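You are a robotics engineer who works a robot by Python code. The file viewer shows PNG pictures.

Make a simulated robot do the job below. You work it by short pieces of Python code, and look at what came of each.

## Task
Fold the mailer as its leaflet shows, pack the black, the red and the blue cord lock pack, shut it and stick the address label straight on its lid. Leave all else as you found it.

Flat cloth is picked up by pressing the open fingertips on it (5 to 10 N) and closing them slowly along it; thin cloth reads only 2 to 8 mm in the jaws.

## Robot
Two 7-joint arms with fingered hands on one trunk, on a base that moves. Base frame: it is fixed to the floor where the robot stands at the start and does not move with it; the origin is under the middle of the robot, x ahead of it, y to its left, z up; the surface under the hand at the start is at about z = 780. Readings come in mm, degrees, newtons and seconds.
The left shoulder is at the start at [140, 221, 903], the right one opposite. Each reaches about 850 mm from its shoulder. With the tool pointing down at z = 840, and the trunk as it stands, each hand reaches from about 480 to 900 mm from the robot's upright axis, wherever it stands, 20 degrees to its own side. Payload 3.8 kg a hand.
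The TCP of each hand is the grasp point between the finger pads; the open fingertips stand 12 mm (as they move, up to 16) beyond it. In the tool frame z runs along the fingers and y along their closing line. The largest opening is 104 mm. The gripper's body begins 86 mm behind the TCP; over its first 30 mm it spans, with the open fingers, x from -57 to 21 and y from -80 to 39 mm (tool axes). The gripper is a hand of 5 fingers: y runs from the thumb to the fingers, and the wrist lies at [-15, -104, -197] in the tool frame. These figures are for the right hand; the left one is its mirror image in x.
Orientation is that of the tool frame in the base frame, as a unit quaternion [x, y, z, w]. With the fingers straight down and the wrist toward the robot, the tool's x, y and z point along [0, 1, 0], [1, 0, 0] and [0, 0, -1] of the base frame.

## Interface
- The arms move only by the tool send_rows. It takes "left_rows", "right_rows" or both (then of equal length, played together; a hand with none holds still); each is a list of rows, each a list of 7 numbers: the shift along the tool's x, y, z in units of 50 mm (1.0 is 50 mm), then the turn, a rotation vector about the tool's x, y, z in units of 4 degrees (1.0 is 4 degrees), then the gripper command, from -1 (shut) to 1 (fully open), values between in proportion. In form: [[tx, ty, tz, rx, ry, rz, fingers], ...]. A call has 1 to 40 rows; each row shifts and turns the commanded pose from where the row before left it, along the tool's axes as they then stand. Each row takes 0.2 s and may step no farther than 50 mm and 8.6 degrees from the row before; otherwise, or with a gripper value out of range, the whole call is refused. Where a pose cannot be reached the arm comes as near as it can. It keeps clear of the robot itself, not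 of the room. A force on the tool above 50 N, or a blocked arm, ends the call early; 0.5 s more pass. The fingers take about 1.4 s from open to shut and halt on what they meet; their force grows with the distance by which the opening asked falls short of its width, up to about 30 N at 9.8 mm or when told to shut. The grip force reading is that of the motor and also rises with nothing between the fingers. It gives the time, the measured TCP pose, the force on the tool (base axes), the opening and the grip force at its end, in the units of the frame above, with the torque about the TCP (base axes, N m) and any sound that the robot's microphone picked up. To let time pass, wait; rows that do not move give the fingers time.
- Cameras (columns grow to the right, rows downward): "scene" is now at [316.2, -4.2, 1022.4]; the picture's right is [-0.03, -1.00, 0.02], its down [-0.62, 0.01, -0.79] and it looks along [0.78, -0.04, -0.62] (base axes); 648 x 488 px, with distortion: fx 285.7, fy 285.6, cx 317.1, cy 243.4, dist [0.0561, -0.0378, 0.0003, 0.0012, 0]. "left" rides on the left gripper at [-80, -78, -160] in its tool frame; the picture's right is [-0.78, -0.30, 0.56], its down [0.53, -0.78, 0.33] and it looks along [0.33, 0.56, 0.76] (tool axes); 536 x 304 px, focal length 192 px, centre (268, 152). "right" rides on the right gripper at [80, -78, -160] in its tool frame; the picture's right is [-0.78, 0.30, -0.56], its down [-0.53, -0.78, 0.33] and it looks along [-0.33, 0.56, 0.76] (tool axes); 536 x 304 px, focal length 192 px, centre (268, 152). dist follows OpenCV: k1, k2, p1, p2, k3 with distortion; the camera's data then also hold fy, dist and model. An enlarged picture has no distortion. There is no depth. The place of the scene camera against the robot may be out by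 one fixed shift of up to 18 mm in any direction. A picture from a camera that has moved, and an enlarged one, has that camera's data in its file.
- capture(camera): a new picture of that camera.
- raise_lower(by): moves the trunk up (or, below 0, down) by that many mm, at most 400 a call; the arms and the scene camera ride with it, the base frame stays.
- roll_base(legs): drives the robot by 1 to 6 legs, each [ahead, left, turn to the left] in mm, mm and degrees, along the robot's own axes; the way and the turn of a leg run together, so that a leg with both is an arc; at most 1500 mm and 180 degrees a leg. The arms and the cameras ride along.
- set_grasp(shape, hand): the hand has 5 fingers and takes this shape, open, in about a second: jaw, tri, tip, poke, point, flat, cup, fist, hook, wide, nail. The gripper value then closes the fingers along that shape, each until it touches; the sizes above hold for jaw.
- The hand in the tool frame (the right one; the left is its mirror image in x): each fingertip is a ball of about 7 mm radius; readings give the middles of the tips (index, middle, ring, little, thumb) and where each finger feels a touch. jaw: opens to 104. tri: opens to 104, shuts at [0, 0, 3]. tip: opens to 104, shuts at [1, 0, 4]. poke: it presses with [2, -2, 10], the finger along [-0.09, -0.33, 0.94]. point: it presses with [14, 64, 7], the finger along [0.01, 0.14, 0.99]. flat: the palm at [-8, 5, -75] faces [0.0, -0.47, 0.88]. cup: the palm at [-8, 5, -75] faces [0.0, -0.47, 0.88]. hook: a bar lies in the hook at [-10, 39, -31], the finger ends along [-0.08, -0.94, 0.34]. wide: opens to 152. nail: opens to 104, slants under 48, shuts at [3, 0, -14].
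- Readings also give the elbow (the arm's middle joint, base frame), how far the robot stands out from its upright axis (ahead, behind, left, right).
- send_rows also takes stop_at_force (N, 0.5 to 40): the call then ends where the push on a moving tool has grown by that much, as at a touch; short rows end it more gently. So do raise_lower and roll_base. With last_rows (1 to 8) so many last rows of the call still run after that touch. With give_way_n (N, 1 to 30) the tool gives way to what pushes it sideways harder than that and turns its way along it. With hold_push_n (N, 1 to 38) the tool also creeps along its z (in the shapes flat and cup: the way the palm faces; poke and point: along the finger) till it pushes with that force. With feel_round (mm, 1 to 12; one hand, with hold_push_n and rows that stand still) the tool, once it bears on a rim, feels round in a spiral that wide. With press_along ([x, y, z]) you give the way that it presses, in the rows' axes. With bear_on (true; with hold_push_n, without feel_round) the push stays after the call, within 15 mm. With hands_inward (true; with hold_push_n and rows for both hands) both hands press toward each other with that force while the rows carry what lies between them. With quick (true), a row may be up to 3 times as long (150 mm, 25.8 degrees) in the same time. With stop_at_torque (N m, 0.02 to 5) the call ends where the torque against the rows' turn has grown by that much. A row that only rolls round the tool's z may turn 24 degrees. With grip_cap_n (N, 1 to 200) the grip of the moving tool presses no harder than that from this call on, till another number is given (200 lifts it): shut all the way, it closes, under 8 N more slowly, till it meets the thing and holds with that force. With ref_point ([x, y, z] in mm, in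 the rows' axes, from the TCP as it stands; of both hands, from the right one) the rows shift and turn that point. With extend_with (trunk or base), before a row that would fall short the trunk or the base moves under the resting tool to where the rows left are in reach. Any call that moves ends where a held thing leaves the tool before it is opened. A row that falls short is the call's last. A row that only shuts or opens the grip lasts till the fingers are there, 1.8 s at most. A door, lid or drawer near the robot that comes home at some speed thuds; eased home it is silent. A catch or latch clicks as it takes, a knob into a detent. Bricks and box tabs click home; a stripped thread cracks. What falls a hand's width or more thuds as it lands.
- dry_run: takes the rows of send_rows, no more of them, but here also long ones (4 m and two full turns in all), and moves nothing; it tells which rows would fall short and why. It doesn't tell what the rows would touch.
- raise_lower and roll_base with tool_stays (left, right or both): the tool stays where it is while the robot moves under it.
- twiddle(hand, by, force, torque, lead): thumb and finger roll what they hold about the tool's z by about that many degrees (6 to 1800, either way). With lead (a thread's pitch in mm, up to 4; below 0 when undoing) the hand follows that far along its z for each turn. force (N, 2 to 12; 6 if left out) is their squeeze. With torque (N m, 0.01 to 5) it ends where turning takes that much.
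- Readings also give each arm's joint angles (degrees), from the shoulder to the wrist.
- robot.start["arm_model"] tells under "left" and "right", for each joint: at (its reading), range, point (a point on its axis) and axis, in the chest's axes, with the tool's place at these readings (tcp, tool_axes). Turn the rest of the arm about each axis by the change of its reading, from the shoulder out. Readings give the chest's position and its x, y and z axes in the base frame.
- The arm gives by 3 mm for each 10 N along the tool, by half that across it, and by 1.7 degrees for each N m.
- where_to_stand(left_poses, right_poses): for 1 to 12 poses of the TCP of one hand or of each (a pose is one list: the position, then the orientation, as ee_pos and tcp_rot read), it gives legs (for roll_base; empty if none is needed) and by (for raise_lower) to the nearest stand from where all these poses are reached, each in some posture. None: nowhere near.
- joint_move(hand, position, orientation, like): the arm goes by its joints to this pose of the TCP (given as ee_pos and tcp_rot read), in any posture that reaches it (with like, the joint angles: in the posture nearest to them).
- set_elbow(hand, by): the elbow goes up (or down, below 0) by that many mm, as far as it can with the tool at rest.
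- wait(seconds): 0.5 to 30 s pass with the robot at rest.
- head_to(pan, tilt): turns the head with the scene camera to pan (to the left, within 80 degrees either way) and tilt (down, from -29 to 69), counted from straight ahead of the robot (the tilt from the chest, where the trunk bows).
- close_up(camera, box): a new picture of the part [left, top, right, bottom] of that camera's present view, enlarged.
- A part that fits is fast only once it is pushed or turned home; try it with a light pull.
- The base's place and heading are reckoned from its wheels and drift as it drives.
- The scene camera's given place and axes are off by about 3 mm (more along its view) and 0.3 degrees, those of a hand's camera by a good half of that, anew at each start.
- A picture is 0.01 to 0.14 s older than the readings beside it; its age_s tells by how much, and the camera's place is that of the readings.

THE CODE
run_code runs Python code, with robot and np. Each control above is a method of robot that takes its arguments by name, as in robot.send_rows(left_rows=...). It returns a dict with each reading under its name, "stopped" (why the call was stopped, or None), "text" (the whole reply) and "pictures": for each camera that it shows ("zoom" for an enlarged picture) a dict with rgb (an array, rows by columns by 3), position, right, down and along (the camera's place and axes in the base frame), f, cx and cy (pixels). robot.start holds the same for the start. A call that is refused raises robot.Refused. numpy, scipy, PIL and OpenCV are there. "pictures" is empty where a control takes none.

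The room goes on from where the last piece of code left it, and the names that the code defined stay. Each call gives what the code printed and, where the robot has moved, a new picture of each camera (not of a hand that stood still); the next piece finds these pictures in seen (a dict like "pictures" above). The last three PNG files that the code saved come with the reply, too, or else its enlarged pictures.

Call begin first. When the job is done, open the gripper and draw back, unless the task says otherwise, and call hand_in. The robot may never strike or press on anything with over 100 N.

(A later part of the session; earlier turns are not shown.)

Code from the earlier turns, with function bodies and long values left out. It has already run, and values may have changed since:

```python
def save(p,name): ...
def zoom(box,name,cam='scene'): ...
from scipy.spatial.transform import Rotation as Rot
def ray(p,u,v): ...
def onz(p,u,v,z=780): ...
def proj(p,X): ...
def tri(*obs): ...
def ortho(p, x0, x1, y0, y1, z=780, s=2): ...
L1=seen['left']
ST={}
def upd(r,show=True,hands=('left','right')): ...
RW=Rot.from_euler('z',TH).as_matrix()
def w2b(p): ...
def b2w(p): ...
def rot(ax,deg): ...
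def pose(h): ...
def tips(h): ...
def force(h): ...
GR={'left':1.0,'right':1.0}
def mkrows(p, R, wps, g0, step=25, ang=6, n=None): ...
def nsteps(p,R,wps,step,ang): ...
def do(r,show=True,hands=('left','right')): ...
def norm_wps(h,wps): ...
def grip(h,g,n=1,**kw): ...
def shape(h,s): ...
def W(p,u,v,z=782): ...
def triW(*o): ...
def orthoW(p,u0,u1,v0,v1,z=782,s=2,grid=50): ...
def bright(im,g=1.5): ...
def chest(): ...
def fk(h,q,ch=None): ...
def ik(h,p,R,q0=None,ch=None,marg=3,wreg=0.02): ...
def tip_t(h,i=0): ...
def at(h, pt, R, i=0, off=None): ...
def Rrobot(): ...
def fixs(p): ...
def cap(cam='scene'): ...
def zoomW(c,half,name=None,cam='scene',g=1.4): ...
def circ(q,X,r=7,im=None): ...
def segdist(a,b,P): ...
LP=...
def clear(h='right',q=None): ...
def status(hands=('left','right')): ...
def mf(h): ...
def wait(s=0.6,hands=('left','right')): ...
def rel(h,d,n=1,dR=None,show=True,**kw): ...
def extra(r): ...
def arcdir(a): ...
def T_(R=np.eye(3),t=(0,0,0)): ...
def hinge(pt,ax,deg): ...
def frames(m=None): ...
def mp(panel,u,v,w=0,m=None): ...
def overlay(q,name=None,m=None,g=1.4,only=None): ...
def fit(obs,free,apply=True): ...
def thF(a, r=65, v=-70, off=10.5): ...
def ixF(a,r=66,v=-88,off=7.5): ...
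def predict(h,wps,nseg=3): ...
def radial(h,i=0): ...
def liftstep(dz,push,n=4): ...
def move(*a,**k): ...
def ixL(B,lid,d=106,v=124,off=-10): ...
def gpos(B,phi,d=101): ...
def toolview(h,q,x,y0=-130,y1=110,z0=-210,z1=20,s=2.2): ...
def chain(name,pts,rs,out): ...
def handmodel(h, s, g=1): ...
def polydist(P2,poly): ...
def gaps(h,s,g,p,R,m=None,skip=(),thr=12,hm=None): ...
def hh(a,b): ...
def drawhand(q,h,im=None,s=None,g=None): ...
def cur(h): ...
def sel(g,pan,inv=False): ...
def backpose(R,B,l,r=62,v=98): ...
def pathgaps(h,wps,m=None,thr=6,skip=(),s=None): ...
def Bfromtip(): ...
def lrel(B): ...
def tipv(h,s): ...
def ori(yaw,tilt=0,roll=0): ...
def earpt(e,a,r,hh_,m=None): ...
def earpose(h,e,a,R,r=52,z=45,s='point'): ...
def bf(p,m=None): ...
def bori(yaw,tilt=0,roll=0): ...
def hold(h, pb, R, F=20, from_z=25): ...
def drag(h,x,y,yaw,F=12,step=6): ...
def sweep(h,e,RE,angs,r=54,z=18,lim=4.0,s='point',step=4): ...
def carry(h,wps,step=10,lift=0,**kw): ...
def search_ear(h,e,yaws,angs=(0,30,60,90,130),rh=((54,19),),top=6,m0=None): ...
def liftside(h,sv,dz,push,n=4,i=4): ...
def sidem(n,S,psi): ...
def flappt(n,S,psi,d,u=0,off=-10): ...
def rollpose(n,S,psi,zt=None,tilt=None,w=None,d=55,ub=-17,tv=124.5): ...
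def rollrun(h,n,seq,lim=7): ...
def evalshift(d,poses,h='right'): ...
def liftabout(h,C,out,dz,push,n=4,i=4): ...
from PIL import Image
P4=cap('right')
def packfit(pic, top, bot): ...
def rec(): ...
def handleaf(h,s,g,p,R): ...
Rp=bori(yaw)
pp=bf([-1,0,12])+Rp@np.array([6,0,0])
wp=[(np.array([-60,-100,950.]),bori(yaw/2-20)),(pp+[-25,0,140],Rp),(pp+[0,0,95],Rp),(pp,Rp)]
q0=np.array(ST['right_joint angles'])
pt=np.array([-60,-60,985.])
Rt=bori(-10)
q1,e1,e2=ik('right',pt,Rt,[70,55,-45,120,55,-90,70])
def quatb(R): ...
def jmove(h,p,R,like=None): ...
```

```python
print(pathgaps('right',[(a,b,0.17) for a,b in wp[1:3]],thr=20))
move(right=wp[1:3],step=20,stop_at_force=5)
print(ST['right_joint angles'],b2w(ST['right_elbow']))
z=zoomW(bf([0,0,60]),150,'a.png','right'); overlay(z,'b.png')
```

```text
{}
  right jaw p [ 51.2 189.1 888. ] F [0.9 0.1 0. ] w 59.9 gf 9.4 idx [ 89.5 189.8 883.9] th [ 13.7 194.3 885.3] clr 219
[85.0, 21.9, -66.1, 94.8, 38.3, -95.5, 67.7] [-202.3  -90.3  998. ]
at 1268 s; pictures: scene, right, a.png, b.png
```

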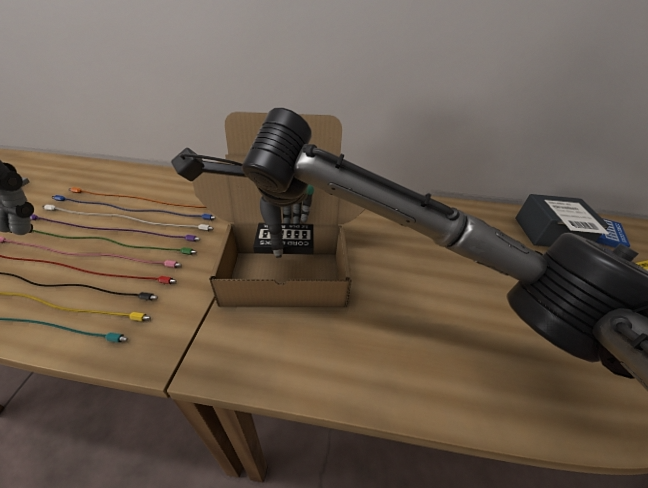

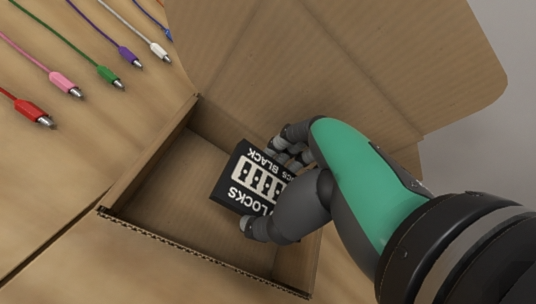

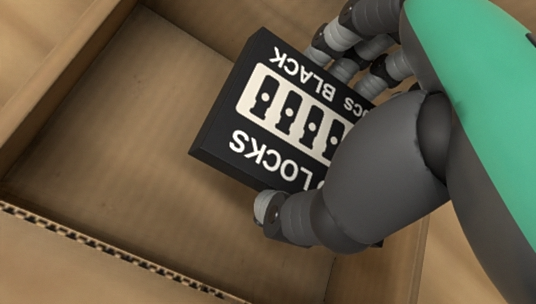

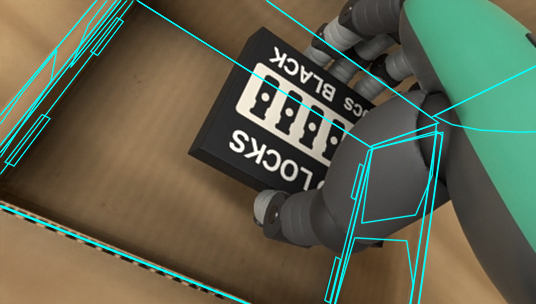

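```python
move(right=[(pp+[0,0,8],Rp)],step=10,stop_at_force=3)
move(right=[(pp+[0,0,-5],Rp)],step=1.5,stop_at_force=2)
grip('right',0.45,3)
rel('right',[0,0,30],6,stop_at_force=4,show=False)
rel('right',[-15,0,100],8,stop_at_force=4)
z=zoomW(bf([0,0,20]),150,'a.png','right')
```

```text
right jaw p [ 49.3 187.6 801.8] F [-0.2  0.8 -0.8] w 59.9 gf 10.2 idx [ 87.6 188.3 797.7] th [ 11.8 192.8 799.1] clr 209
STOPPED: stopped in row 7 (right hand): the force on the tool changed by as much as was asked; the commanded pose now lies on the row's line, as far along as the tool go
  right jaw p [ 50.5 187.  795.5] F [ 0.3 -0.1 -0.1] w 60.1 gf 10.1 idx [ 88.9 187.7 791.7] th [ 13.1 192.3 792.5] clr 208
  right jaw p [ 50.7 186.9 795.2] F [-0.3 -1.5  0.2] w 77.5 gf 0.0 idx [ 96.5 186.8 791.6] th [  4.9 192.7 792. ] clr 208
  right jaw p [ 35.2 188.  925. ] F [ 0.3  0.3 -0.4] w 76.9 gf 0.1 idx [ 81.  187.8 921.4] th [-10.6 193.8 921.8] clr 220
at 1282 s; pictures: scene, right, a.png
```

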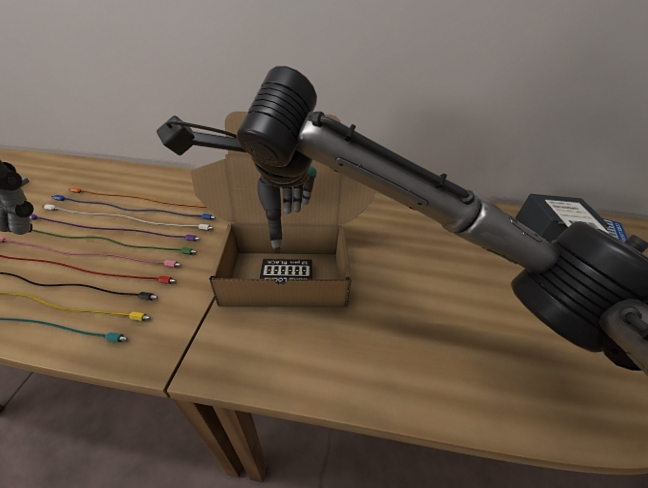

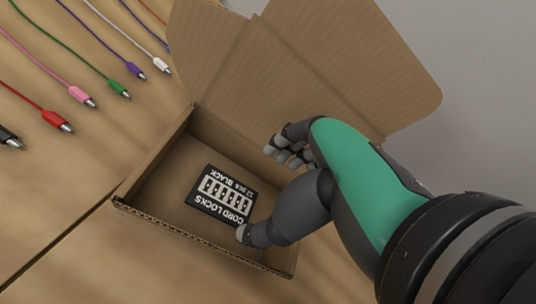

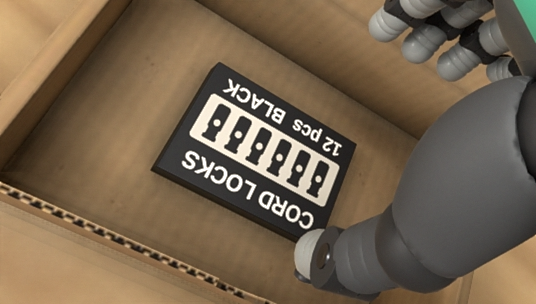

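```python
move(right=[(np.array([-100,60,1050.]),bori(0))],step=25,stop_at_force=5)
def axisW():
    x,y,hd=ST['robot x, y, heading']; p=b2w([x,y,0]); return p[0],p[1],hd-32
print(axisW(),chest()[0])
Ta=np.array([np.cos(np.radians(-18)),np.sin(np.radians(-18)),0]);Tb=np.array([-Ta[1],Ta[0],0])
print('a,b',np.array([*axisW()[:2],0])@Ta,np.array([*axisW()[:2],0])@Tb)
TZ=[1043,1082,1146.5,1207,1269,1370];TO=[47,34,11.3,-7.7,-21.6,-30];TP=[17,13.2,8.5,4.9,2.2,0]
def chestat(x,y,hd,z):
    Rz=rot('z',hd); return np.array([x,y,0])+Rz@np.array([np.interp(z,TZ,TO),0,z]), Rz@rot('v',np.interp(z,TZ,TP))
print(chestat(*axisW(),1082),chest())
def armleaf(h,q,ch,s='jaw',g=0.7):
    p,R,pts=fk(h,q,ch); names,P,r=HM[h]; X=P@R.T+p
    d=(np.linalg.norm(X[:,None]-LP[None],axis=2).min(1)-r).min()
    return min(d,segdist(pts[1],pts[3],LP)-65,segdist(pts[3],pts[5],LP)-45), pts
HM={h:handmodel(h,'jaw',0.7) for h in ('left','right')}
import itertools,time
cr=np.array([-143.1,-838.4,793]); t0=time.time(); res=[]
for h,b,hd,z,yaw,tilt in itertools.product(('left','right'),(-250,-400,-550,-700),(-18,-45,-70),(1146,1269),(-103,),(0,-15)):
    xy=Ta*(-590)+Tb*b; ch=chestat(xy[0],xy[1],hd,z); R=ori(yaw,tilt)
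    for q0 in ([70,40,-60,80,60,-70,0],[0,100,0,70,90,-70,0]):
        q,e1,e2=ik(h,cr,R,q0,ch,marg=5)
        if e1+e2<1:
            c,pts=armleaf(h,q,ch); res.append((round(c),h,b,hd,z,yaw,tilt,np.round(q).astype(int).tolist(),np.round(pts[3]).astype(int).tolist()))
res.sort(reverse=True); print(time.time()-t0,len(res))
for r in res[:25]: print(r)
```

```text
right jaw p [ -99.5   61.4 1049.9] F [1.  0.3 0.1] w 76.9 gf 0.0 idx [ -53.8   61.6 1046.4] th [-145.4   66.7 1046.6] clr 164
(np.float64(-548.2476174606087), np.float64(213.82708249151923), 0.29999999999999716) [-515.   212.5 1080.8]
a,b -587.4906714766977 33.94380924303746
(array([-514.2,  214. , 1082. ]), array([[ 1. , -0. ,  0.2],
       [ 0. ,  1. ,  0. ],
       [-0.2,  0. ,  1. ]])) (array([-515. ,  212.5, 1080.8]), array([[ 1. , -0. ,  0.2],
       [ 0. ,  1. ,  0. ],
       [-0.2, -0. ,  1. ]]))
41.36525368690491 13
(-35, 'left', -700, -45, 1146, -103, -15, [71, 17, -34, 22, 90, -63, -80], [-349, -499, 1031])
(-36, 'left', -700, -45, 1146, -103, -15, [70, 15, -23, 22, 79, -65, -80], [-352, -502, 1028])
(-37, 'left', -550, -70, 1146, -103, -15, [54, 41, -29, 48, 92, -52, -59], [-274, -421, 997])
(-37, 'left', -700, -70, 1269, -103, 0, [51, 37, -31, 18, 91, -56, -80], [-343, -557, 1127])
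(-37, 'left', -700, -70, 1269, -103, 0, [50, 35, -19, 18, 79, -58, -80], [-345, -558, 1124])
(-37, 'left', -700, -70, 1146, -103, 0, [36, 56, -17, 67, 85, -65, -50], [-293, -470, 1003])
(-37, 'left', -700, -70, 1146, -103, -15, [23, 55, -5, 68, 99, -57, -63], [-304, -442, 984])
(-37, 'left', -700, -70, 1146, -103, -15, [23, 53, -2, 68, 96, -59, -63], [-307, -444, 979])
(-39, 'left', -550, -70, 1146, -103, -15, [51, 38, -20, 48, 83, -55, -59], [-284, -426, 985])
(-40, 'left', -550, -70, 1146, -103, 0, [67, 37, -43, 39, 82, -59, -50], [-279, -464, 1031])
(-40, 'left', -700, -70, 1146, -103, 0, [44, 64, -37, 67, 98, -57, -50], [-277, -464, 1038])
(-41, 'left', -700, -70, 1269, -103, -15, [48, 36, -17, 13, 102, -58, -99], [-343, -548, 1119])
(-42, 'left', -700, -70, 1269, -103, -15, [47, 35, -6, 13, 90, -59, -99], [-343, -547, 1117])
at 1291 s; pictures: scene, right
```

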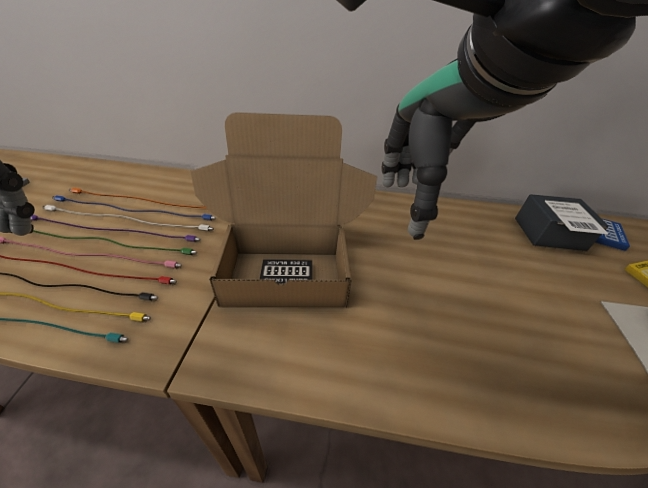

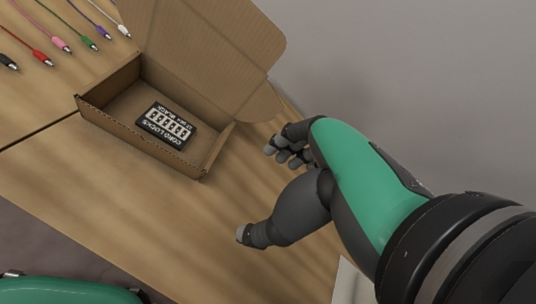

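```python
print(b2w([0,0,0])@Ta,b2w([0,0,0])@Tb)
wp=[(np.array([-330,640,1000.]),ori(-100,-20))]
print(predict('left',wp)); move(left=wp,step=25,dry=True)
p,R=wp[0]; cam=p+R@[-80,-78,-160]; print(cam,R@[.33,.56,.76],R@[-.78,-.3,.56])
```

```text
-601.0891061281699 -285.14472482710056
(999, 14.5, array([ -63. ,   58.9,   95. ,  110. ,  149.4, -112. ,  -85.5]))
every row is in reach
left fingertips at the last pose, as now bent (base frame): [[-100.0, 756.0, 1007.0], [-85.0, 763.0, 1007.0], [-91.0, 823.0, 1049.0], [-82.0, 830.0, 1055.0], [-116.0, 818.0, 985.0]]
[-386.6  780.  1123.7] [ 0.2 -0.8 -0.5] [-0.8  0.2 -0.6]
at 1291 s; pictures: scene
```

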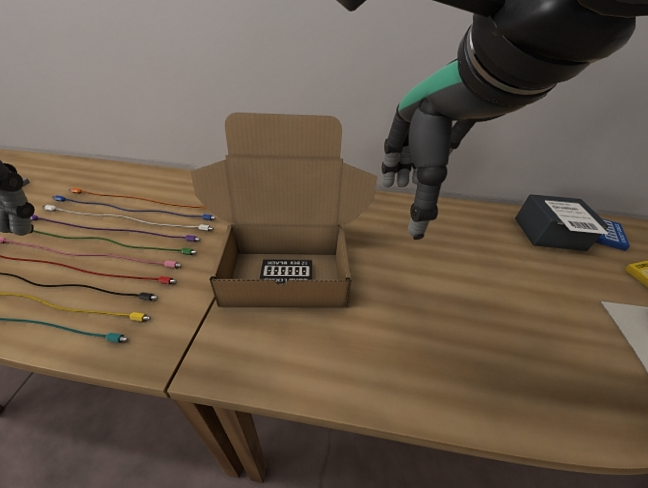

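```python
wp=[(np.array([-200,520,1050.]),ori(-100,-25))]
r=move(left=wp,step=25,dry=True)
move(left=wp,step=25,stop_at_force=6)
print(ST['left_joint angles'])
S1=cap('left')
```

```text
every row is in reach
left fingertips at the last pose, as now bent (base frame): [[73.0, 724.0, 1061.0], [89.0, 730.0, 1061.0], [82.0, 793.0, 1097.0], [90.0, 801.0, 1103.0], [59.0, 784.0, 1033.0]]
  left tri p [-198.9  519.1 1052.8] F [ 0.4  0.5 -0.1] w 51.5 gf 0.1 idx [-213.2  489.1 1063.7] th [-193.   548.3 1035.3] 
[72.3, 94.2, -41.5, 104.4, 159.2, -96.0, -74.9]
at 1296 s; pictures: scene, left
```

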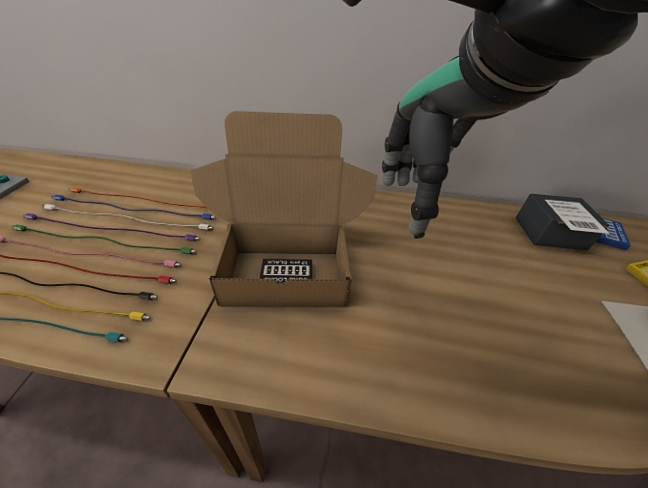

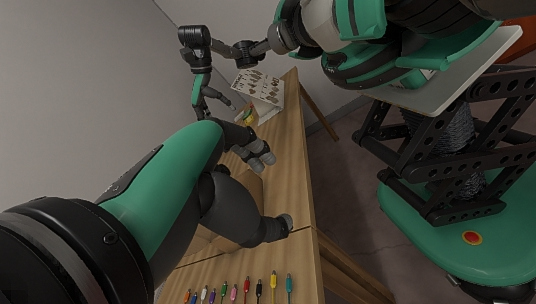

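```python
S1z=zoomW(np.array([-450,214,600]),520,'a.png','left')
move(left=[(np.array([-260,560,930.]),ori(-100,-25))],step=25,stop_at_force=6)
S2=cap('left')
S2z=zoomW(np.array([-450,214,600]),520,'b.png','left')
print(ST['stands out'])
```

```text
left tri p [-261.9  561.1  926.1] F [ 0.8 -0.3  0.2] w 51.5 gf 0.0 idx [-276.2  531.1  937.1] th [-256.1  590.3  908.5] 
[522.0, 392.0, 571.0, 513.0]
at 1302 s; pictures: scene, left, a.png, b.png
```

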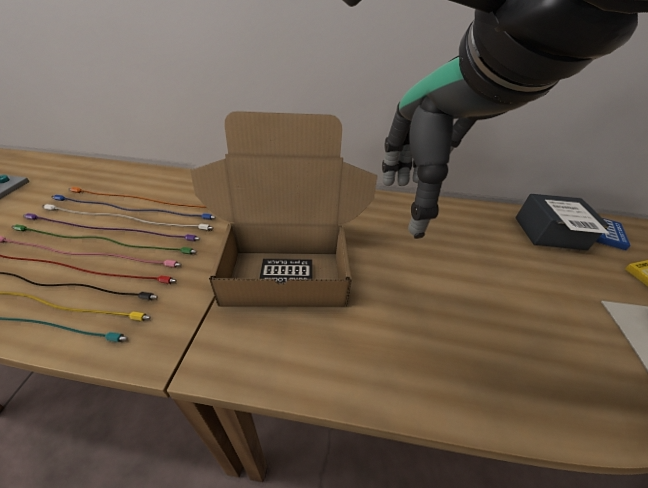

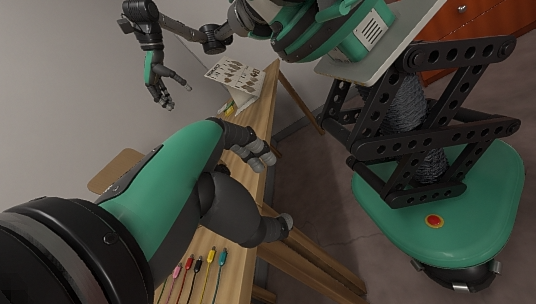

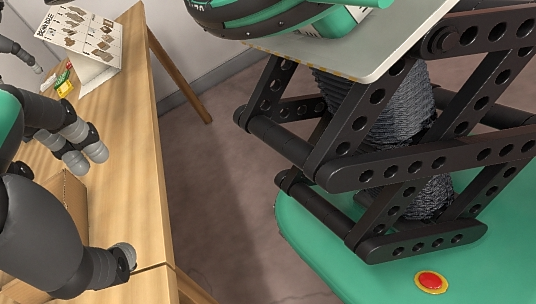

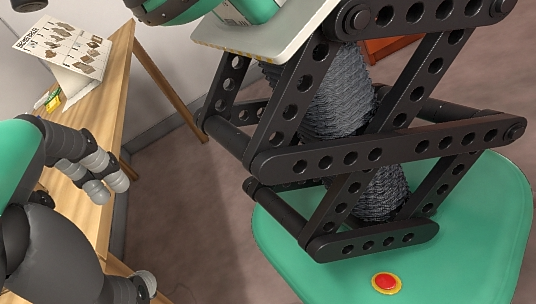

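```python
ax=np.array([*axisW()[:2],0])
for nm,a,b in [('plate FL',(367,83),(281,64)),('plate FR',(243,42),(190,39)),('mid joint',(328,178),(262,165)),('low joint',(367,250),(320,248)),('estop',(431,281),(386,283)),('leg foot',(208,123),(204,141))]:
    X,e=triW((S1z,*a),(S2z,*b)); print(nm,np.round(X-ax),np.round(e,1),'a,b',round(X@Ta),round(X@Tb))
Zs=zoomW(np.array([-600,214,200]),560,'a.png','left')
Image.fromarray(orthoW(Zs,-1100,0,-300,750,z=230,s=0.7,grid=100)).save('b.png')
Zc=zoomW(np.array([-1250,-600,400]),700,'c.png','left')
```

```text
plate FL [ 69. 140. 821.] [0.1 0.1] a,b -565 188
plate FR [ 87. -78. 849.] [0.3 0.3] a,b -480 -14
mid joint [152. 128. 699.] [2.9 2.9] a,b -483 203
low joint [141. 108. 426.] [2. 2.] a,b -487 181
estop [ 78. 144. 272.] [0.7 0.7] a,b -558 195
leg foot [  90. -953.   85.] [2.1 2.1] a,b -207 -845
at 1302 s; pictures: a.png, b.png, c.png
```

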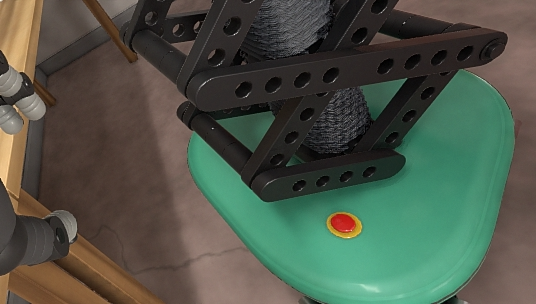

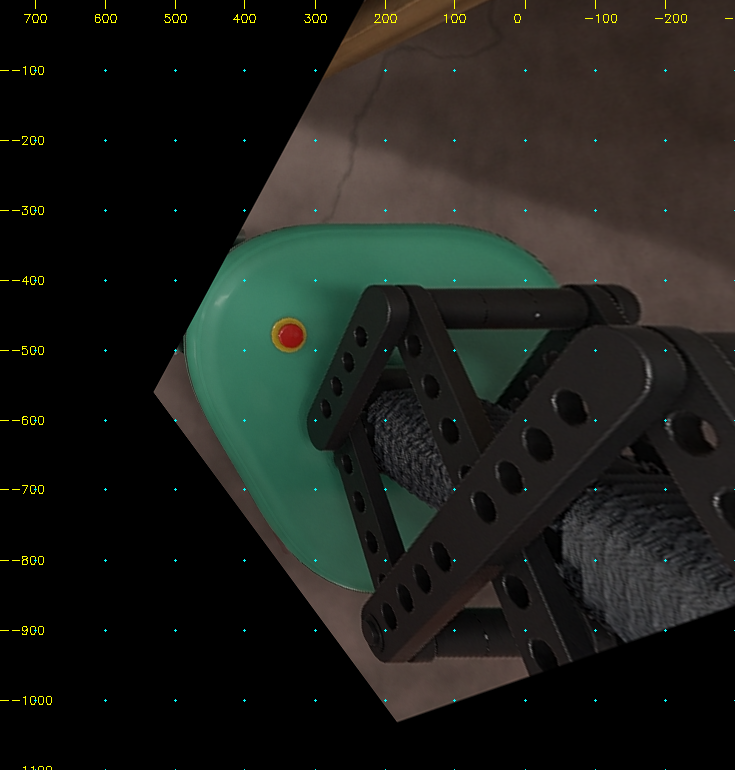

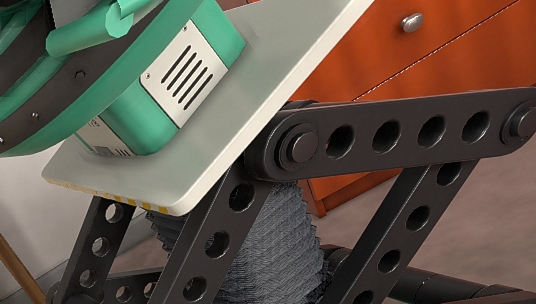

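```python
def ab(X): return (round(float(X@Ta)),round(float(X@Tb)),round(float(X[2])))
print('cabinet corner',ab(W(Zc,322,215,0)),ab(W(Zc,392,178,0)))
print('leg',ab(W(S2z,204,141,0)),ab(W(S1z,208,123,0)))
print('edge',[ab(W(P4,*px,780)) for px in [(225,77),(231,150),(238,230),(243,300)]],[ab(W(S1z,*px,780)) for px in [(143,3),(150,100),(163,220)]])
print('leaflet',[ab(LP[i]) for i in (0,15,-16,-1)], 'box',ab(bf([0,0,0])))
print('red',ab(cr),'blue',ab(np.array([88.2,-607.6,794])))
# fast analytic search: elbow circle
def armopts(h,p,R,ch,n=36):
    sh=ch[0]+ch[1]@(SH[h]); w=p+R@WR[h]; d=np.linalg.norm(w-sh)
    if d>L1+L2-12: return None
    e=(w-sh)/d; x=(L1**2-L2**2+d*d)/(2*d); r=np.sqrt(max(L1**2-x*x,0)); a=np.cross(e,[0,0,1]);a/=np.linalg.norm(a);b=np.cross(a,e)
    return sh,w,d,[sh+e*x+r*(np.cos(t)*a+np.sin(t)*b) for t in np.linspace(0,2*np.pi,n,endpoint=False)]
SH={};WR={}
for h in ('left','right'):
    p,R,pts=fk(h,ST[h+'_joint angles']); cp,C=chest(); SH[h]=C.T@(pts[1]-cp); WR[h]=R.T@(pts[5]-p); L1=np.linalg.norm(pts[3]-pts[1]); L2=np.linalg.norm(pts[5]-pts[3]); print(h,SH[h],WR[h],L1,L2)
```

```text
cabinet corner (-990, -863, 0) (-1156, -862, 0)
leg (-181, -974, 0) (-187, -953, 0)
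edge [(-253, -1017, 780), (-245, -687, 780), (-240, -408, 780), (-233, -214, 780)] [(-266, -921, 780), (-247, -133, 780), (-246, 233, 780)]
leaflet [(-149, -410, 784), (-6, -402, 1052), (-149, -828, 784), (-6, -820, 1052)] box (-9, 189, 782)
red (123, -842, 793) blue (272, -551, 794)
left [ 39.6 221.1   0.1] [  15.  -104.4 -197.2] 293.4975096159135 329.25767852391715
right [  39.6 -221.1    0.1] [ -15.  -104.5 -197.3] 293.48313609285873 329.3304358466777
at 1302 s; pictures: none, as the robot has not moved
```

```python
HM={h:handmodel(h,'jaw',0.7) for h in ('left','right')}
def search(c,oris,bs,hds=(-40,-20,0,20,40),zs=(1000,1082,1146,1207,1269),gap=55):
    out=[]
    for h,name,R in oris:
        names,P,r=HM[h]; X=P@R.T+c; dh=(np.linalg.norm(X[:,None]-LP[None],axis=2).min(1)-r).min()
        if dh<20: print('hand too near',h,name,round(dh)); continue
        for b,hr,z in itertools.product(bs,hds,zs):
            a=-240-gap-(180*np.cos(np.radians(hr))+135*abs(np.sin(np.radians(hr))))
            xy=Ta*a+Tb*b; ch=chestat(xy[0],xy[1],hr-18,z); o=armopts(h,c,R,ch)
            if o is None: continue
            sh,w,d,els=o
            sc=[min(segdist(sh,e,LP)-65,segdist(e,w,LP)-45,e[2]-780-75,e@Tb+1280-90) for e in els]; i=int(np.argmax(sc))
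            out.append((round(min(sc[i],dh)),round(sc[i]),h,name,round(a),b,hr,z,round(d),ab(els[i])))
    out.sort(key=lambda t:-t[1]); return out
TZ=[915,1043,1082,1146.5,1207,1269,1370];TO=[100,47,34,11.3,-7.7,-21.6,-30];TP=[30,17,13.2,8.5,4.9,2.2,0]
o=search(cr,[('right','77',ori(77)),('left','-103',ori(-103)),('right','-103',ori(-103)),('left','77',ori(77))],(-300,-400,-500,-550,-600,-650))
for t in o[:14]: print(t)
print('left best',[t for t in o if t[2]=='left'][:4])
cb=np.array([88.2,-607.6,793])
o=search(cb,[('right','52',ori(52.5)),('left','-127',ori(-127.5)),('left','-37',ori(-37.5)),('right','-37',ori(-37.5))],(-100,-200,-300,-400,-500,-600,-650))
for nm in ('52','-127','-37'):
    for t in [t for t in o if t[3]==nm][:7]: print(t)
```

```text
(115, 132, 'right', '77', -510, -650, 20, 1000, 501, (-162, -1057, 988))
(115, 130, 'right', '77', -475, -650, 0, 1000, 525, (-157, -1060, 1045))
(115, 124, 'right', '77', -510, -650, 20, 1082, 532, (-164, -1042, 1035))
(115, 123, 'right', '77', -475, -650, 0, 1082, 560, (-165, -1039, 1035))
(115, 122, 'right', '77', -475, -600, 0, 1000, 535, (-170, -1033, 988))
(115, 116, 'right', '77', -520, -650, 40, 1000, 486, (-174, -1019, 988))
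(115, 115, 'right', '77', -520, -650, 40, 1082, 506, (-170, -1021, 1035))
(114, 114, 'right', '77', -510, -600, 20, 1000, 515, (-174, -1016, 988))
(113, 113, 'right', '77', -510, -650, 20, 1146, 564, (-164, -1018, 1071))
(111, 111, 'right', '77', -520, -650, 40, 1146, 532, (-165, -1013, 1071))
(107, 107, 'right', '77', -475, -600, 0, 1082, 569, (-174, -1002, 1035))
(106, 106, 'right', '77', -510, -600, 20, 1082, 545, (-174, -1001, 1035))
(104, 104, 'right', '77', -475, -650, 0, 1146, 595, (-168, -996, 1070))
(103, 103, 'right', '77', -520, -650, 40, 1207, 563, (-149, -995, 1126))
left best [(16, 16, 'left', '-103', -520, -650, -40, 1146, 539, (-63, -586, 1211)), (14, 14, 'left', '-103', -520, -650, -40, 1082, 504, (-65, -578, 1205)), (11, 11, 'left', '-103', -520, -650, -40, 1207, 577, (-74, -593, 1206)), (8, 8, 'left', '-103', -520, -600, -40, 1082, 526, (-65, -559, 1189))]
(23, 23, 'right', '52', -520, -500, 40, 1082, 580, (-38, -638, 1147))
(20, 20, 'right', '52', -520, -600, 40, 1082, 583, (-39, -689, 1143))
(12, 12, 'right', '52', -520, -650, 40, 1082, 591, (-37, -731, 1130))
(11, 11, 'right', '52', -520, -500, 40, 1146, 609, (-45, -645, 1134))
(10, 10, 'right', '52', -520, -500, 40, 1000, 553, (-46, -627, 1131))
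(9, 9, 'right', '52', -520, -400, 40, 1082, 594, (-37, -571, 1126))
(9, 9, 'right', '52', -520, -600, 40, 1000, 553, (-46, -681, 1131))
(76, 76, 'left', '-37', -520, -300, -40, 1000, 567, (-12, -237, 944))
(74, 74, 'left', '-37', -520, -400, -40, 1000, 520, (-17, -243, 929))
(63, 63, 'right', '-37', -520, -200, 40, 1000, 519, (-15, -263, 929))
(60, 60, 'right', '-37', -520, -100, 40, 1000, 570, (-19, -267, 925))
(52, 52, 'left', '-37', -520, -500, -40, 1000, 489, (-42, -259, 954))
(46, 46, 'left', '-37', -510, -400, -20, 1000, 586, (-54, -275, 935))
(45, 45, 'left', '-37', -520, -400, -40, 1082, 554, (-42, -257, 987))
at 1302 s; pictures: none, as the robot has not moved
```

```python
xy=Ta*(-480)+Tb*(-620); Rr=ori(77)
for zc in (1043,1082):
  ch=chestat(xy[0],xy[1],-18,zc)
  for q0 in ([70,40,-60,80,60,-70,0],[60,70,-40,70,120,-60,-50],[90,60,-10,60,90,-50,-50],[0,100,0,70,140,-70,-50],[-45,113,77,80,157,-53,-67]):
    out=[]
    q=q0
    for dz in (0,100,200):
        q,e1,e2=ik('right',cr+[0,0,dz],Rr,q,ch,marg=5); c,pts=armleaf('right',q,ch); out.append((e1+e2,round(c),np.round(q).astype(int).tolist(),ab(pts[3])))
    print(zc,out[0],'|',out[2])
```

```text
1043 (0.0, 110, [77, 37, -43, 66, 93, -95, -74], (-172, -1001, 929)) | (0.0, 110, [103, 34, -46, 57, 100, -110, -64], (-139, -985, 1032))
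1043 (0.0, 115, [84, 41, -56, 66, 103, -89, -75], (-172, -1016, 954)) | (0.0, 110, [106, 36, -54, 57, 106, -107, -65], (-144, -992, 1044))
1043 (0.0, 110, [77, 37, -42, 66, 93, -95, -74], (-172, -1001, 929)) | (0.0, 110, [103, 34, -46, 57, 100, -110, -64], (-139, -985, 1032))
1043 (0.0, 108, [-53, 142, 45, 66, 159, -67, -95], (-160, -1005, 1094)) | (0.0, 110, [-44, 142, 64, 57, 149, -90, -78], (-174, -1000, 1141))
1043 (0.0, 114, [-61, 137, 61, 66, 146, -70, -88], (-165, -1019, 1066)) | (0.0, 110, [-44, 142, 65, 57, 148, -90, -78], (-173, -1001, 1139))
1082 (0.0, 101, [73, 34, -44, 59, 91, -92, -80], (-178, -988, 963)) | (0.0, 110, [93, 32, -42, 56, 95, -109, -68], (-149, -978, 1050))
1082 (0.0, 108, [79, 38, -59, 59, 102, -86, -81], (-177, -1001, 986)) | (0.0, 110, [99, 36, -56, 56, 105, -103, -69], (-156, -992, 1070))
1082 (0.0, 101, [72, 34, -43, 59, 90, -93, -80], (-178, -986, 961)) | (0.0, 110, [93, 32, -41, 56, 94, -109, -68], (-149, -977, 1049))
1082 (9.2, 104, [-61, 142, 45, 65, 159, -61, -97], (-168, -1004, 1119)) | (0.0, 110, [-53, 142, 66, 56, 146, -87, -80], (-176, -999, 1161))
1082 (9.2, 104, [-61, 142, 45, 65, 159, -61, -97], (-168, -1004, 1119)) | (0.0, 110, [-53, 142, 66, 56, 146, -87, -80], (-176, -999, 1161))
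at 1302 s; pictures: none, as the robot has not moved
```

```python
move(left=[(np.array([-170,520,1020.]),ori(-30,-10))],step=25,stop_at_force=6,show=False)
do(robot.raise_lower(by=180),False)
wp=[(np.array([-20,-20,1180.]),ori(45)),(np.array([55,-8,1160.]),ori(95))]
print(predict('right',wp)); move(right=wp,step=25,dry=True)
move(right=wp,step=25,stop_at_force=6)
status(); print(ST['right_joint angles'],b2w(ST['right_elbow']),ST['left_joint angles'],b2w(ST['left_elbow']),ST['stands out'],chest()[0])
```

```text
(242, 0.2, array([  95.9,   14.9,  -47. ,   13.2,   85.5, -106. ,  -90.2]))
every row is in reach
right fingertips at the last pose, as now bent (base frame): [[533.0, 475.0, 1156.0], [546.0, 485.0, 1156.0], [560.0, 496.0, 1160.0], [571.0, 505.0, 1174.0], [592.0, 406.0, 1158.0]]
  right jaw p [  53.9  -10.1 1159.4] F [-0.3  0.1 -0.1] w 76.9 gf 0.1 idx [  43.8   34.5 1155.7] th [  58.6  -56.1 1156.4] clr 353
  left tri p [-167.6  519.1 1202.3] F [ 0.2  0.3 -0.2] w 51.5 gf 0.0 idx [-142.9  494.5 1204.5] th [-196.1  536.5 1193.1] 
  right jaw p [  53.9  -10.1 1159.4] F [-0.3  0.1 -0.1] w 76.9 gf 0.1 idx [  43.8   34.5 1155.7] th [  58.6  -56.1 1156.4] clr 353
[96.6, 14.7, -50.0, 12.2, 88.1, -106.0, -90.4] [-240.3  -61.  1309.1] [59.6, 108.8, -40.7, 129.2, 113.4, -50.6, -5.6] [-581.6  717.7 1326.8] [668.0, 392.0, 576.0, 381.0] [-569.8  213.1 1268.3]
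at 1321 s; pictures: scene, right, left
```

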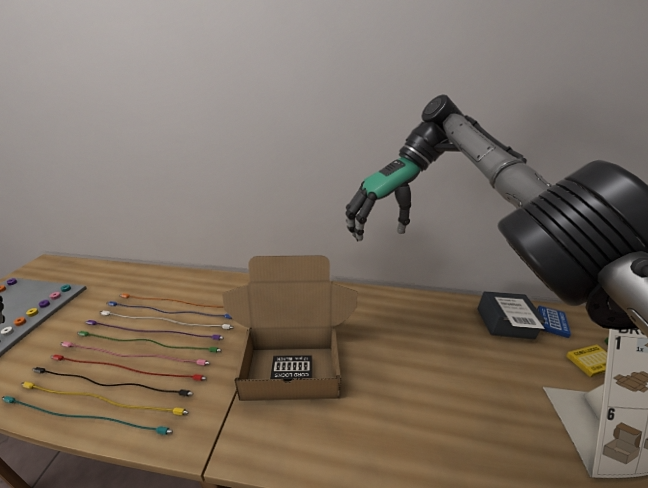

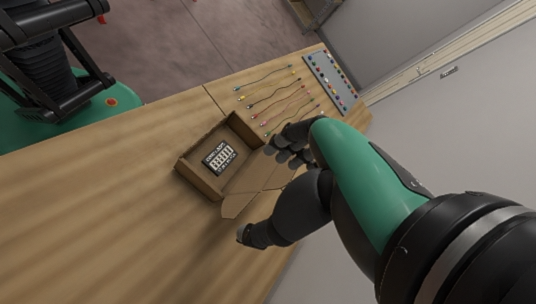

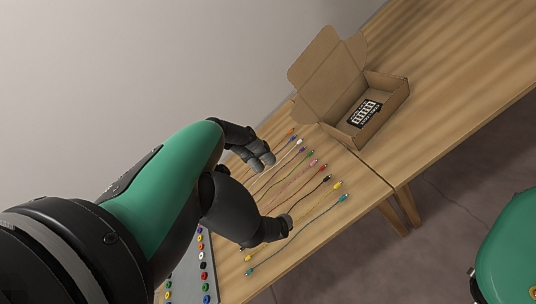

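```python
def driveto(a,b,hr,**kw):
    x,y,hd=axisW(); t=Ta*a+Tb*b; legs=[]
    turn=(hr-18)-hd
    d=rot('z',-(hr-18))@(t-np.array([x,y,0]))
    if abs(turn)>0.5: legs.append([0,0,float(turn)])
    if np.hypot(d[0],d[1])>2: legs.append([float(d[0]),float(d[1]),0])
    r=do(robot.roll_base(legs=legs,**kw),False); x,y,hd=axisW(); print('axis',ab(np.array([x,y,0])),'hr',round(hd+18,1),r.get('stopped')); return r
driveto(-570,-620,0)
do(robot.head_to(pan=0,tilt=45),False)
status()
```

```text
axis (-569, -622, 0) hr -0.1 None
  left tri p [-274.5 -242.  1201.6] F [0.2 0.2 0.2] w 51.5 gf 0.0 idx [-258.7 -273.1 1203.8] th [-296.1 -216.6 1192.4] 
  right jaw p [-227.4 -811.7 1161.4] F [-0.4 -0.2 -0.6] w 76.9 gf 0.1 idx [-223.1 -766.2 1157.7] th [-237.4 -856.8 1158.3] clr 125
at 1327 s; pictures: scene, right, left
```

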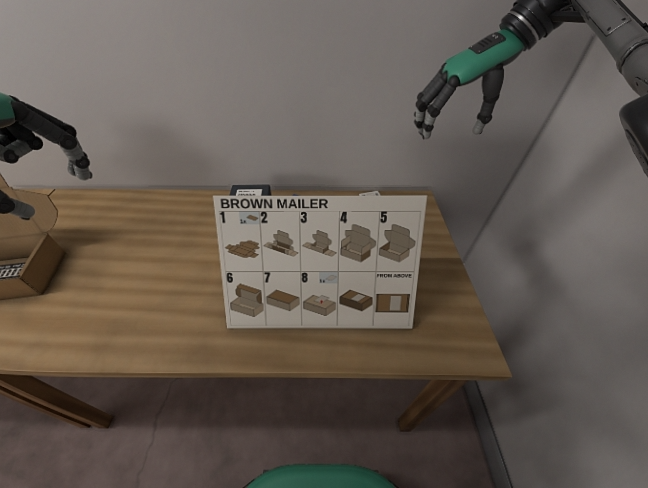

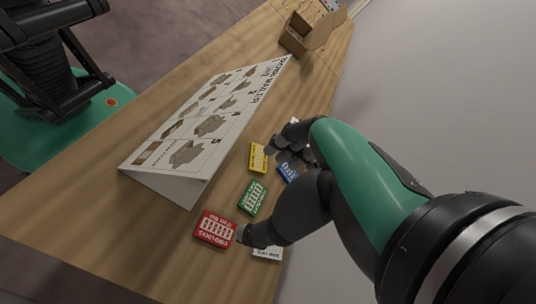

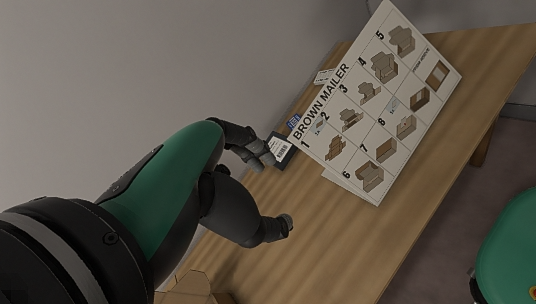

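```python
Pr=cap('right'); Ps=cap('scene')
print('edge',[ab(W(Ps,*px,780)) for px in [(100,374),(300,375),(509,376)]],[ab(W(Pr,*px,780)) for px in [(0,228),(250,15)]])
print('leaflet bottom',ab(W(Ps,227,328,782)),ab(W(Ps,413,328,782)),ab(W(Pr,117,168,782)),ab(W(Pr,190,211,782)))
r=robot.close_up(camera='scene',box=[325,262,425,332]); Image.fromarray(r['pictures']['zoom']['rgb']).save('a.png')
r=robot.close_up(camera='scene',box=[222,262,332,332]); Image.fromarray(r['pictures']['zoom']['rgb']).save('b.png')
Zr6=zoomW(cr,130,'c.png','right')
```

```text
edge [(-241, -170, 780), (-245, -578, 780), (-244, -1001, 780)] [(-211, -993, 780), (-234, 72, 780)]
leaflet bottom (-144, -407, 782) (-143, -831, 782) (-152, -821, 782) (41, -822, 782)
at 1327 s; pictures: a.png, b.png, c.png
```

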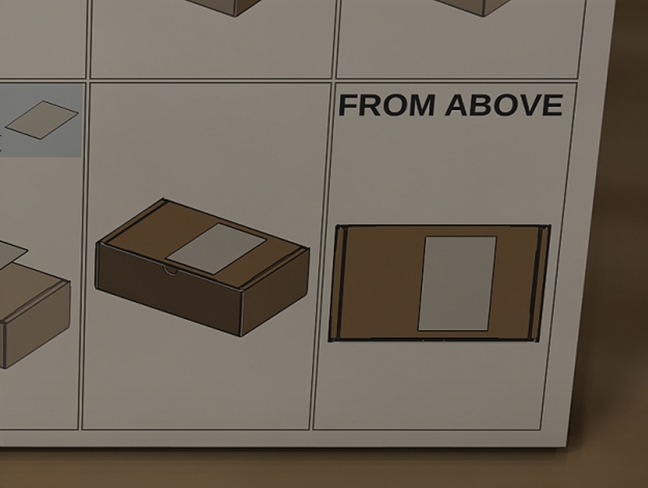

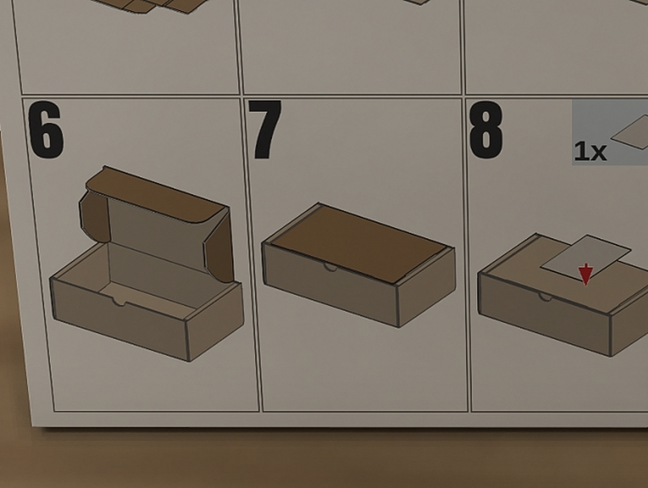

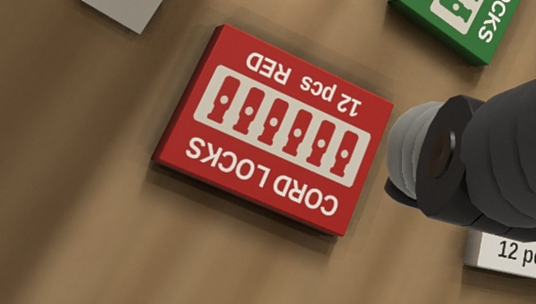

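```python
PR=packfit(Zr6,[(223,24),(395,105),(343,237),(158,162)],[(3,(152,158)),(2,(332,236))]) if False else np.array([W(Zr6,*t,794) for t in [(223,24),(395,105),(343,237),(158,162)]])
print(np.round(PR,1),PR.mean(0))
driveto(-487,-622,0)
status()
Zr7=zoomW(cr,130,'c.png','right')
```

```text
[[-180.6 -784.7  794. ]
 [ -81.9 -806.8  794. ]
 [ -97.4 -870.6  794. ]
 [-193.9 -849.4  794. ]] [-138.4 -827.9  794. ]
axis (-483, -621, 0) hr 0.1 None
  left tri p [-193.2 -267.6 1200. ] F [-1.2 -0.3 -0.1] w 51.5 gf 0.1 idx [-177.5 -298.7 1202.1] th [-214.8 -242.2 1191. ] 
  right jaw p [-147.9 -838.6 1159.1] F [-0.2  0.2 -0.2] w 76.9 gf 0.1 idx [-143.6 -793.1 1155.4] th [-157.9 -883.8 1156. ] clr 159
at 1328 s; pictures: scene, right, left, c.png
```

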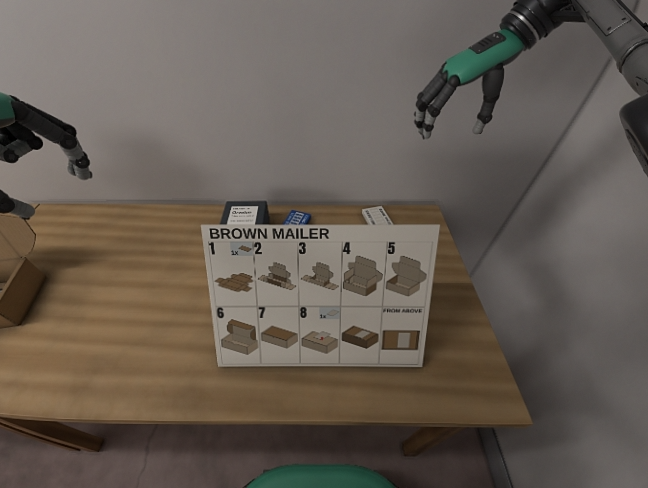

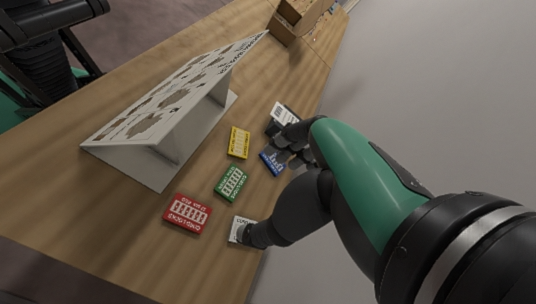

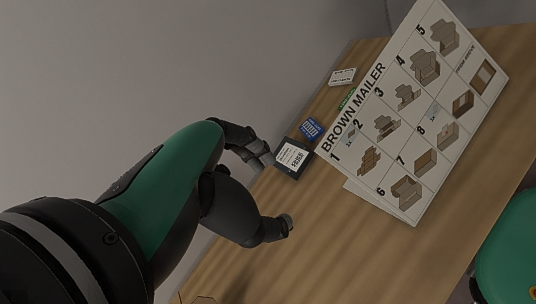

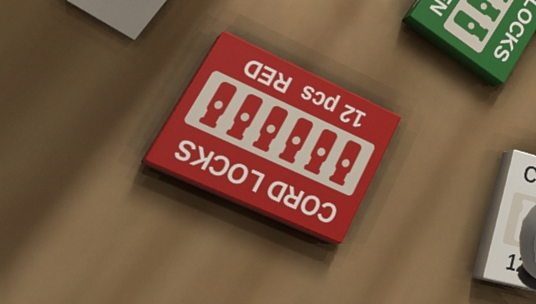

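```python
PR=np.array([W(Zr7,*t,794) for t in [(222,32),(400,118),(340,243),(144,161)]]); print(np.round(PR,1),PR.mean(0))
p,R=pose('left'); move(left=[(p+Tb*90+[0,0,70],R)],step=25,stop_at_force=5,show=False)
def clr(h):
    q=ST[h+'_joint angles']; p,R,pts=fk(h,q); names,P,r=handmodel(h,ST[h+'_shape'] if ST[h+'_shape']!='wide' else 'jaw',GR[h]); X=P@R.T+p
    d=(np.linalg.norm(X[:,None]-LP[None],axis=2).min(1)-r)
    return dict(hand=round(d.min()),part=str(names[d.argmin()]),upper=round(segdist(pts[1],pts[3],LP)-65),fore=round(segdist(pts[3],pts[5],LP)-45),elbow=ab(pts[3]))
for k in range(2):
    r=do(robot.raise_lower(by=-90,stop_at_force=6),False); print(r.get('stopped'),clr('right'),clr('left'),chest()[0][2])
status(); print(ST['right_joint angles'])
Zr8=zoomW(cr,110,'c.png','right')
```

```text
[[-181.6 -787.4  794. ]
 [ -84.3 -809.6  794. ]
 [ -99.  -872.8  794. ]
 [-195.8 -851.3  794. ]] [-140.2 -830.3  794. ]
None {'hand': 106, 'part': 'i_tip', 'upper': 146, 'fore': 138, 'elbow': (-165, -922, 1147)} {'hand': 209, 'part': 'i_tip', 'upper': 380, 'fore': 408, 'elbow': (-519, -120, 1231)} 1177.6
None {'hand': 102, 'part': 'i', 'upper': 110, 'fore': 93, 'elbow': (-150, -957, 1021)} {'hand': 171, 'part': 'i_tip', 'upper': 305, 'fore': 354, 'elbow': (-515, -128, 1129)} 1081.7
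  left tri p [-168.8 -180.  1093.1] F [-0.2  0.1  0.7] w 51.5 gf 0.2 idx [-153.  -211.1 1095.3] th [-190.5 -154.7 1083.9] 
  right jaw p [-150.2 -837.7  982. ] F [-0.2  0.1  0.5] w 76.9 gf 0.0 idx [-145.9 -792.2  978.3] th [-160.1 -882.8  978.9] clr 73
[86.3, 26.2, -25.4, 57.4, 80.3, -115.1, -67.8]
at 1346 s; pictures: scene, right, left, c.png
```

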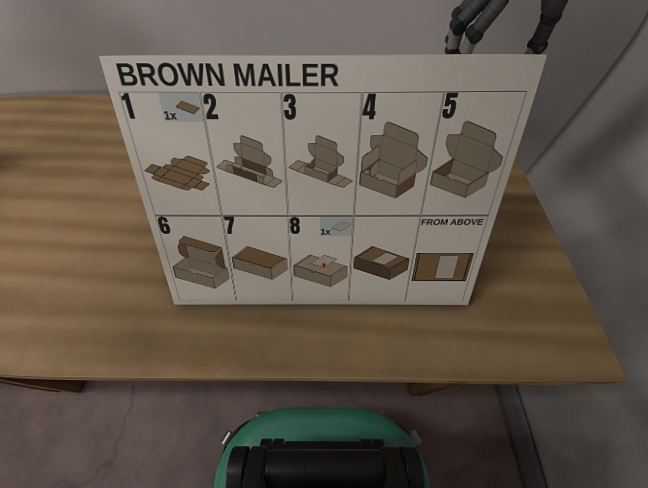

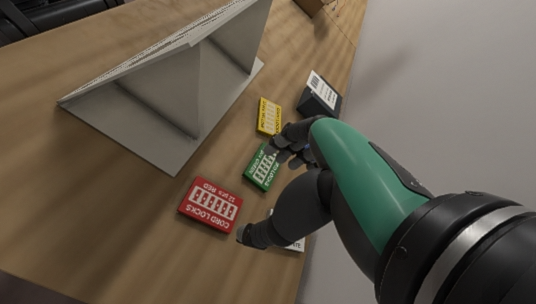

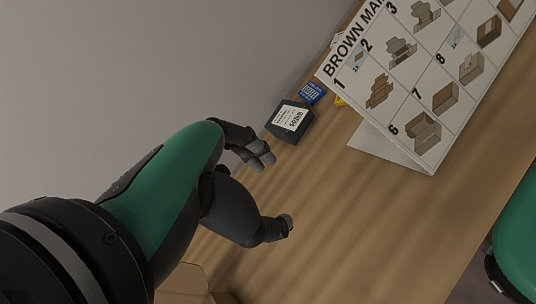

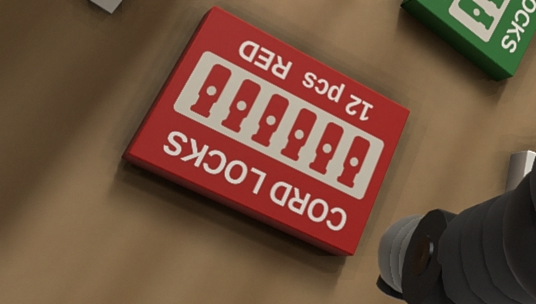

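```python
PR=np.array([W(Zr8,*t,794) for t in [(214,6),(410,111),(354,255),(123,157)]]); print(np.round(PR,1),PR.mean(0))
d=(PR[1]-PR[0]+PR[2]-PR[3]); yr=np.degrees(np.arctan2(d[1],d[0]))+90; print(yr)
Rr=ori(yr); c=PR.mean(0)+Rr@np.array([6,0,0]); g84=84/52-1
wp=[(np.array([c[0],c[1],900]),Rr,g84),(np.array([c[0],c[1],825]),Rr,g84)]
move(right=wp+[(np.array([c[0],c[1],790]),Rr,g84)],step=15,dry=True)
move(right=wp[:1],step=15,stop_at_force=4,show=False); print(clr('right'))
move(right=wp[1:],step=15,stop_at_force=4); print(clr('right'),ST['right_joint angles'])
z=zoomW(PR.mean(0),110,'c.png','right')
```

```text
[[-180.4 -785.4  794. ]
 [ -83.3 -807.4  794. ]
 [ -97.6 -871.   794. ]
 [-196.5 -850.6  794. ]] [-139.4 -828.6  794. ]
77.8051740488774
every row is in reach
right fingertips at the last pose, as now bent (base frame): [[808.0, -317.0, 785.0], [824.0, -311.0, 785.0], [840.0, -305.0, 789.0], [854.0, -299.0, 803.0], [845.0, -401.0, 786.0]]
{'hand': 87, 'part': 'cam_tip', 'upper': 127, 'fore': 89, 'elbow': (-165, -979, 991)}
  right jaw p [-144.5 -823.8  825. ] F [-0.8  0.   0.9] w 84.7 gf 0.1 idx [-139.9 -774.9  820.9] th [-155.  -872.9  821.7] clr 81
{'hand': 97, 'part': 'cam_tip', 'upper': 123, 'fore': 91, 'elbow': (-177, -978, 961)} [72.8, 31.6, -37.4, 61.1, 86.7, -97.6, -76.4]
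at 1353 s; pictures: scene, right, c.png
```

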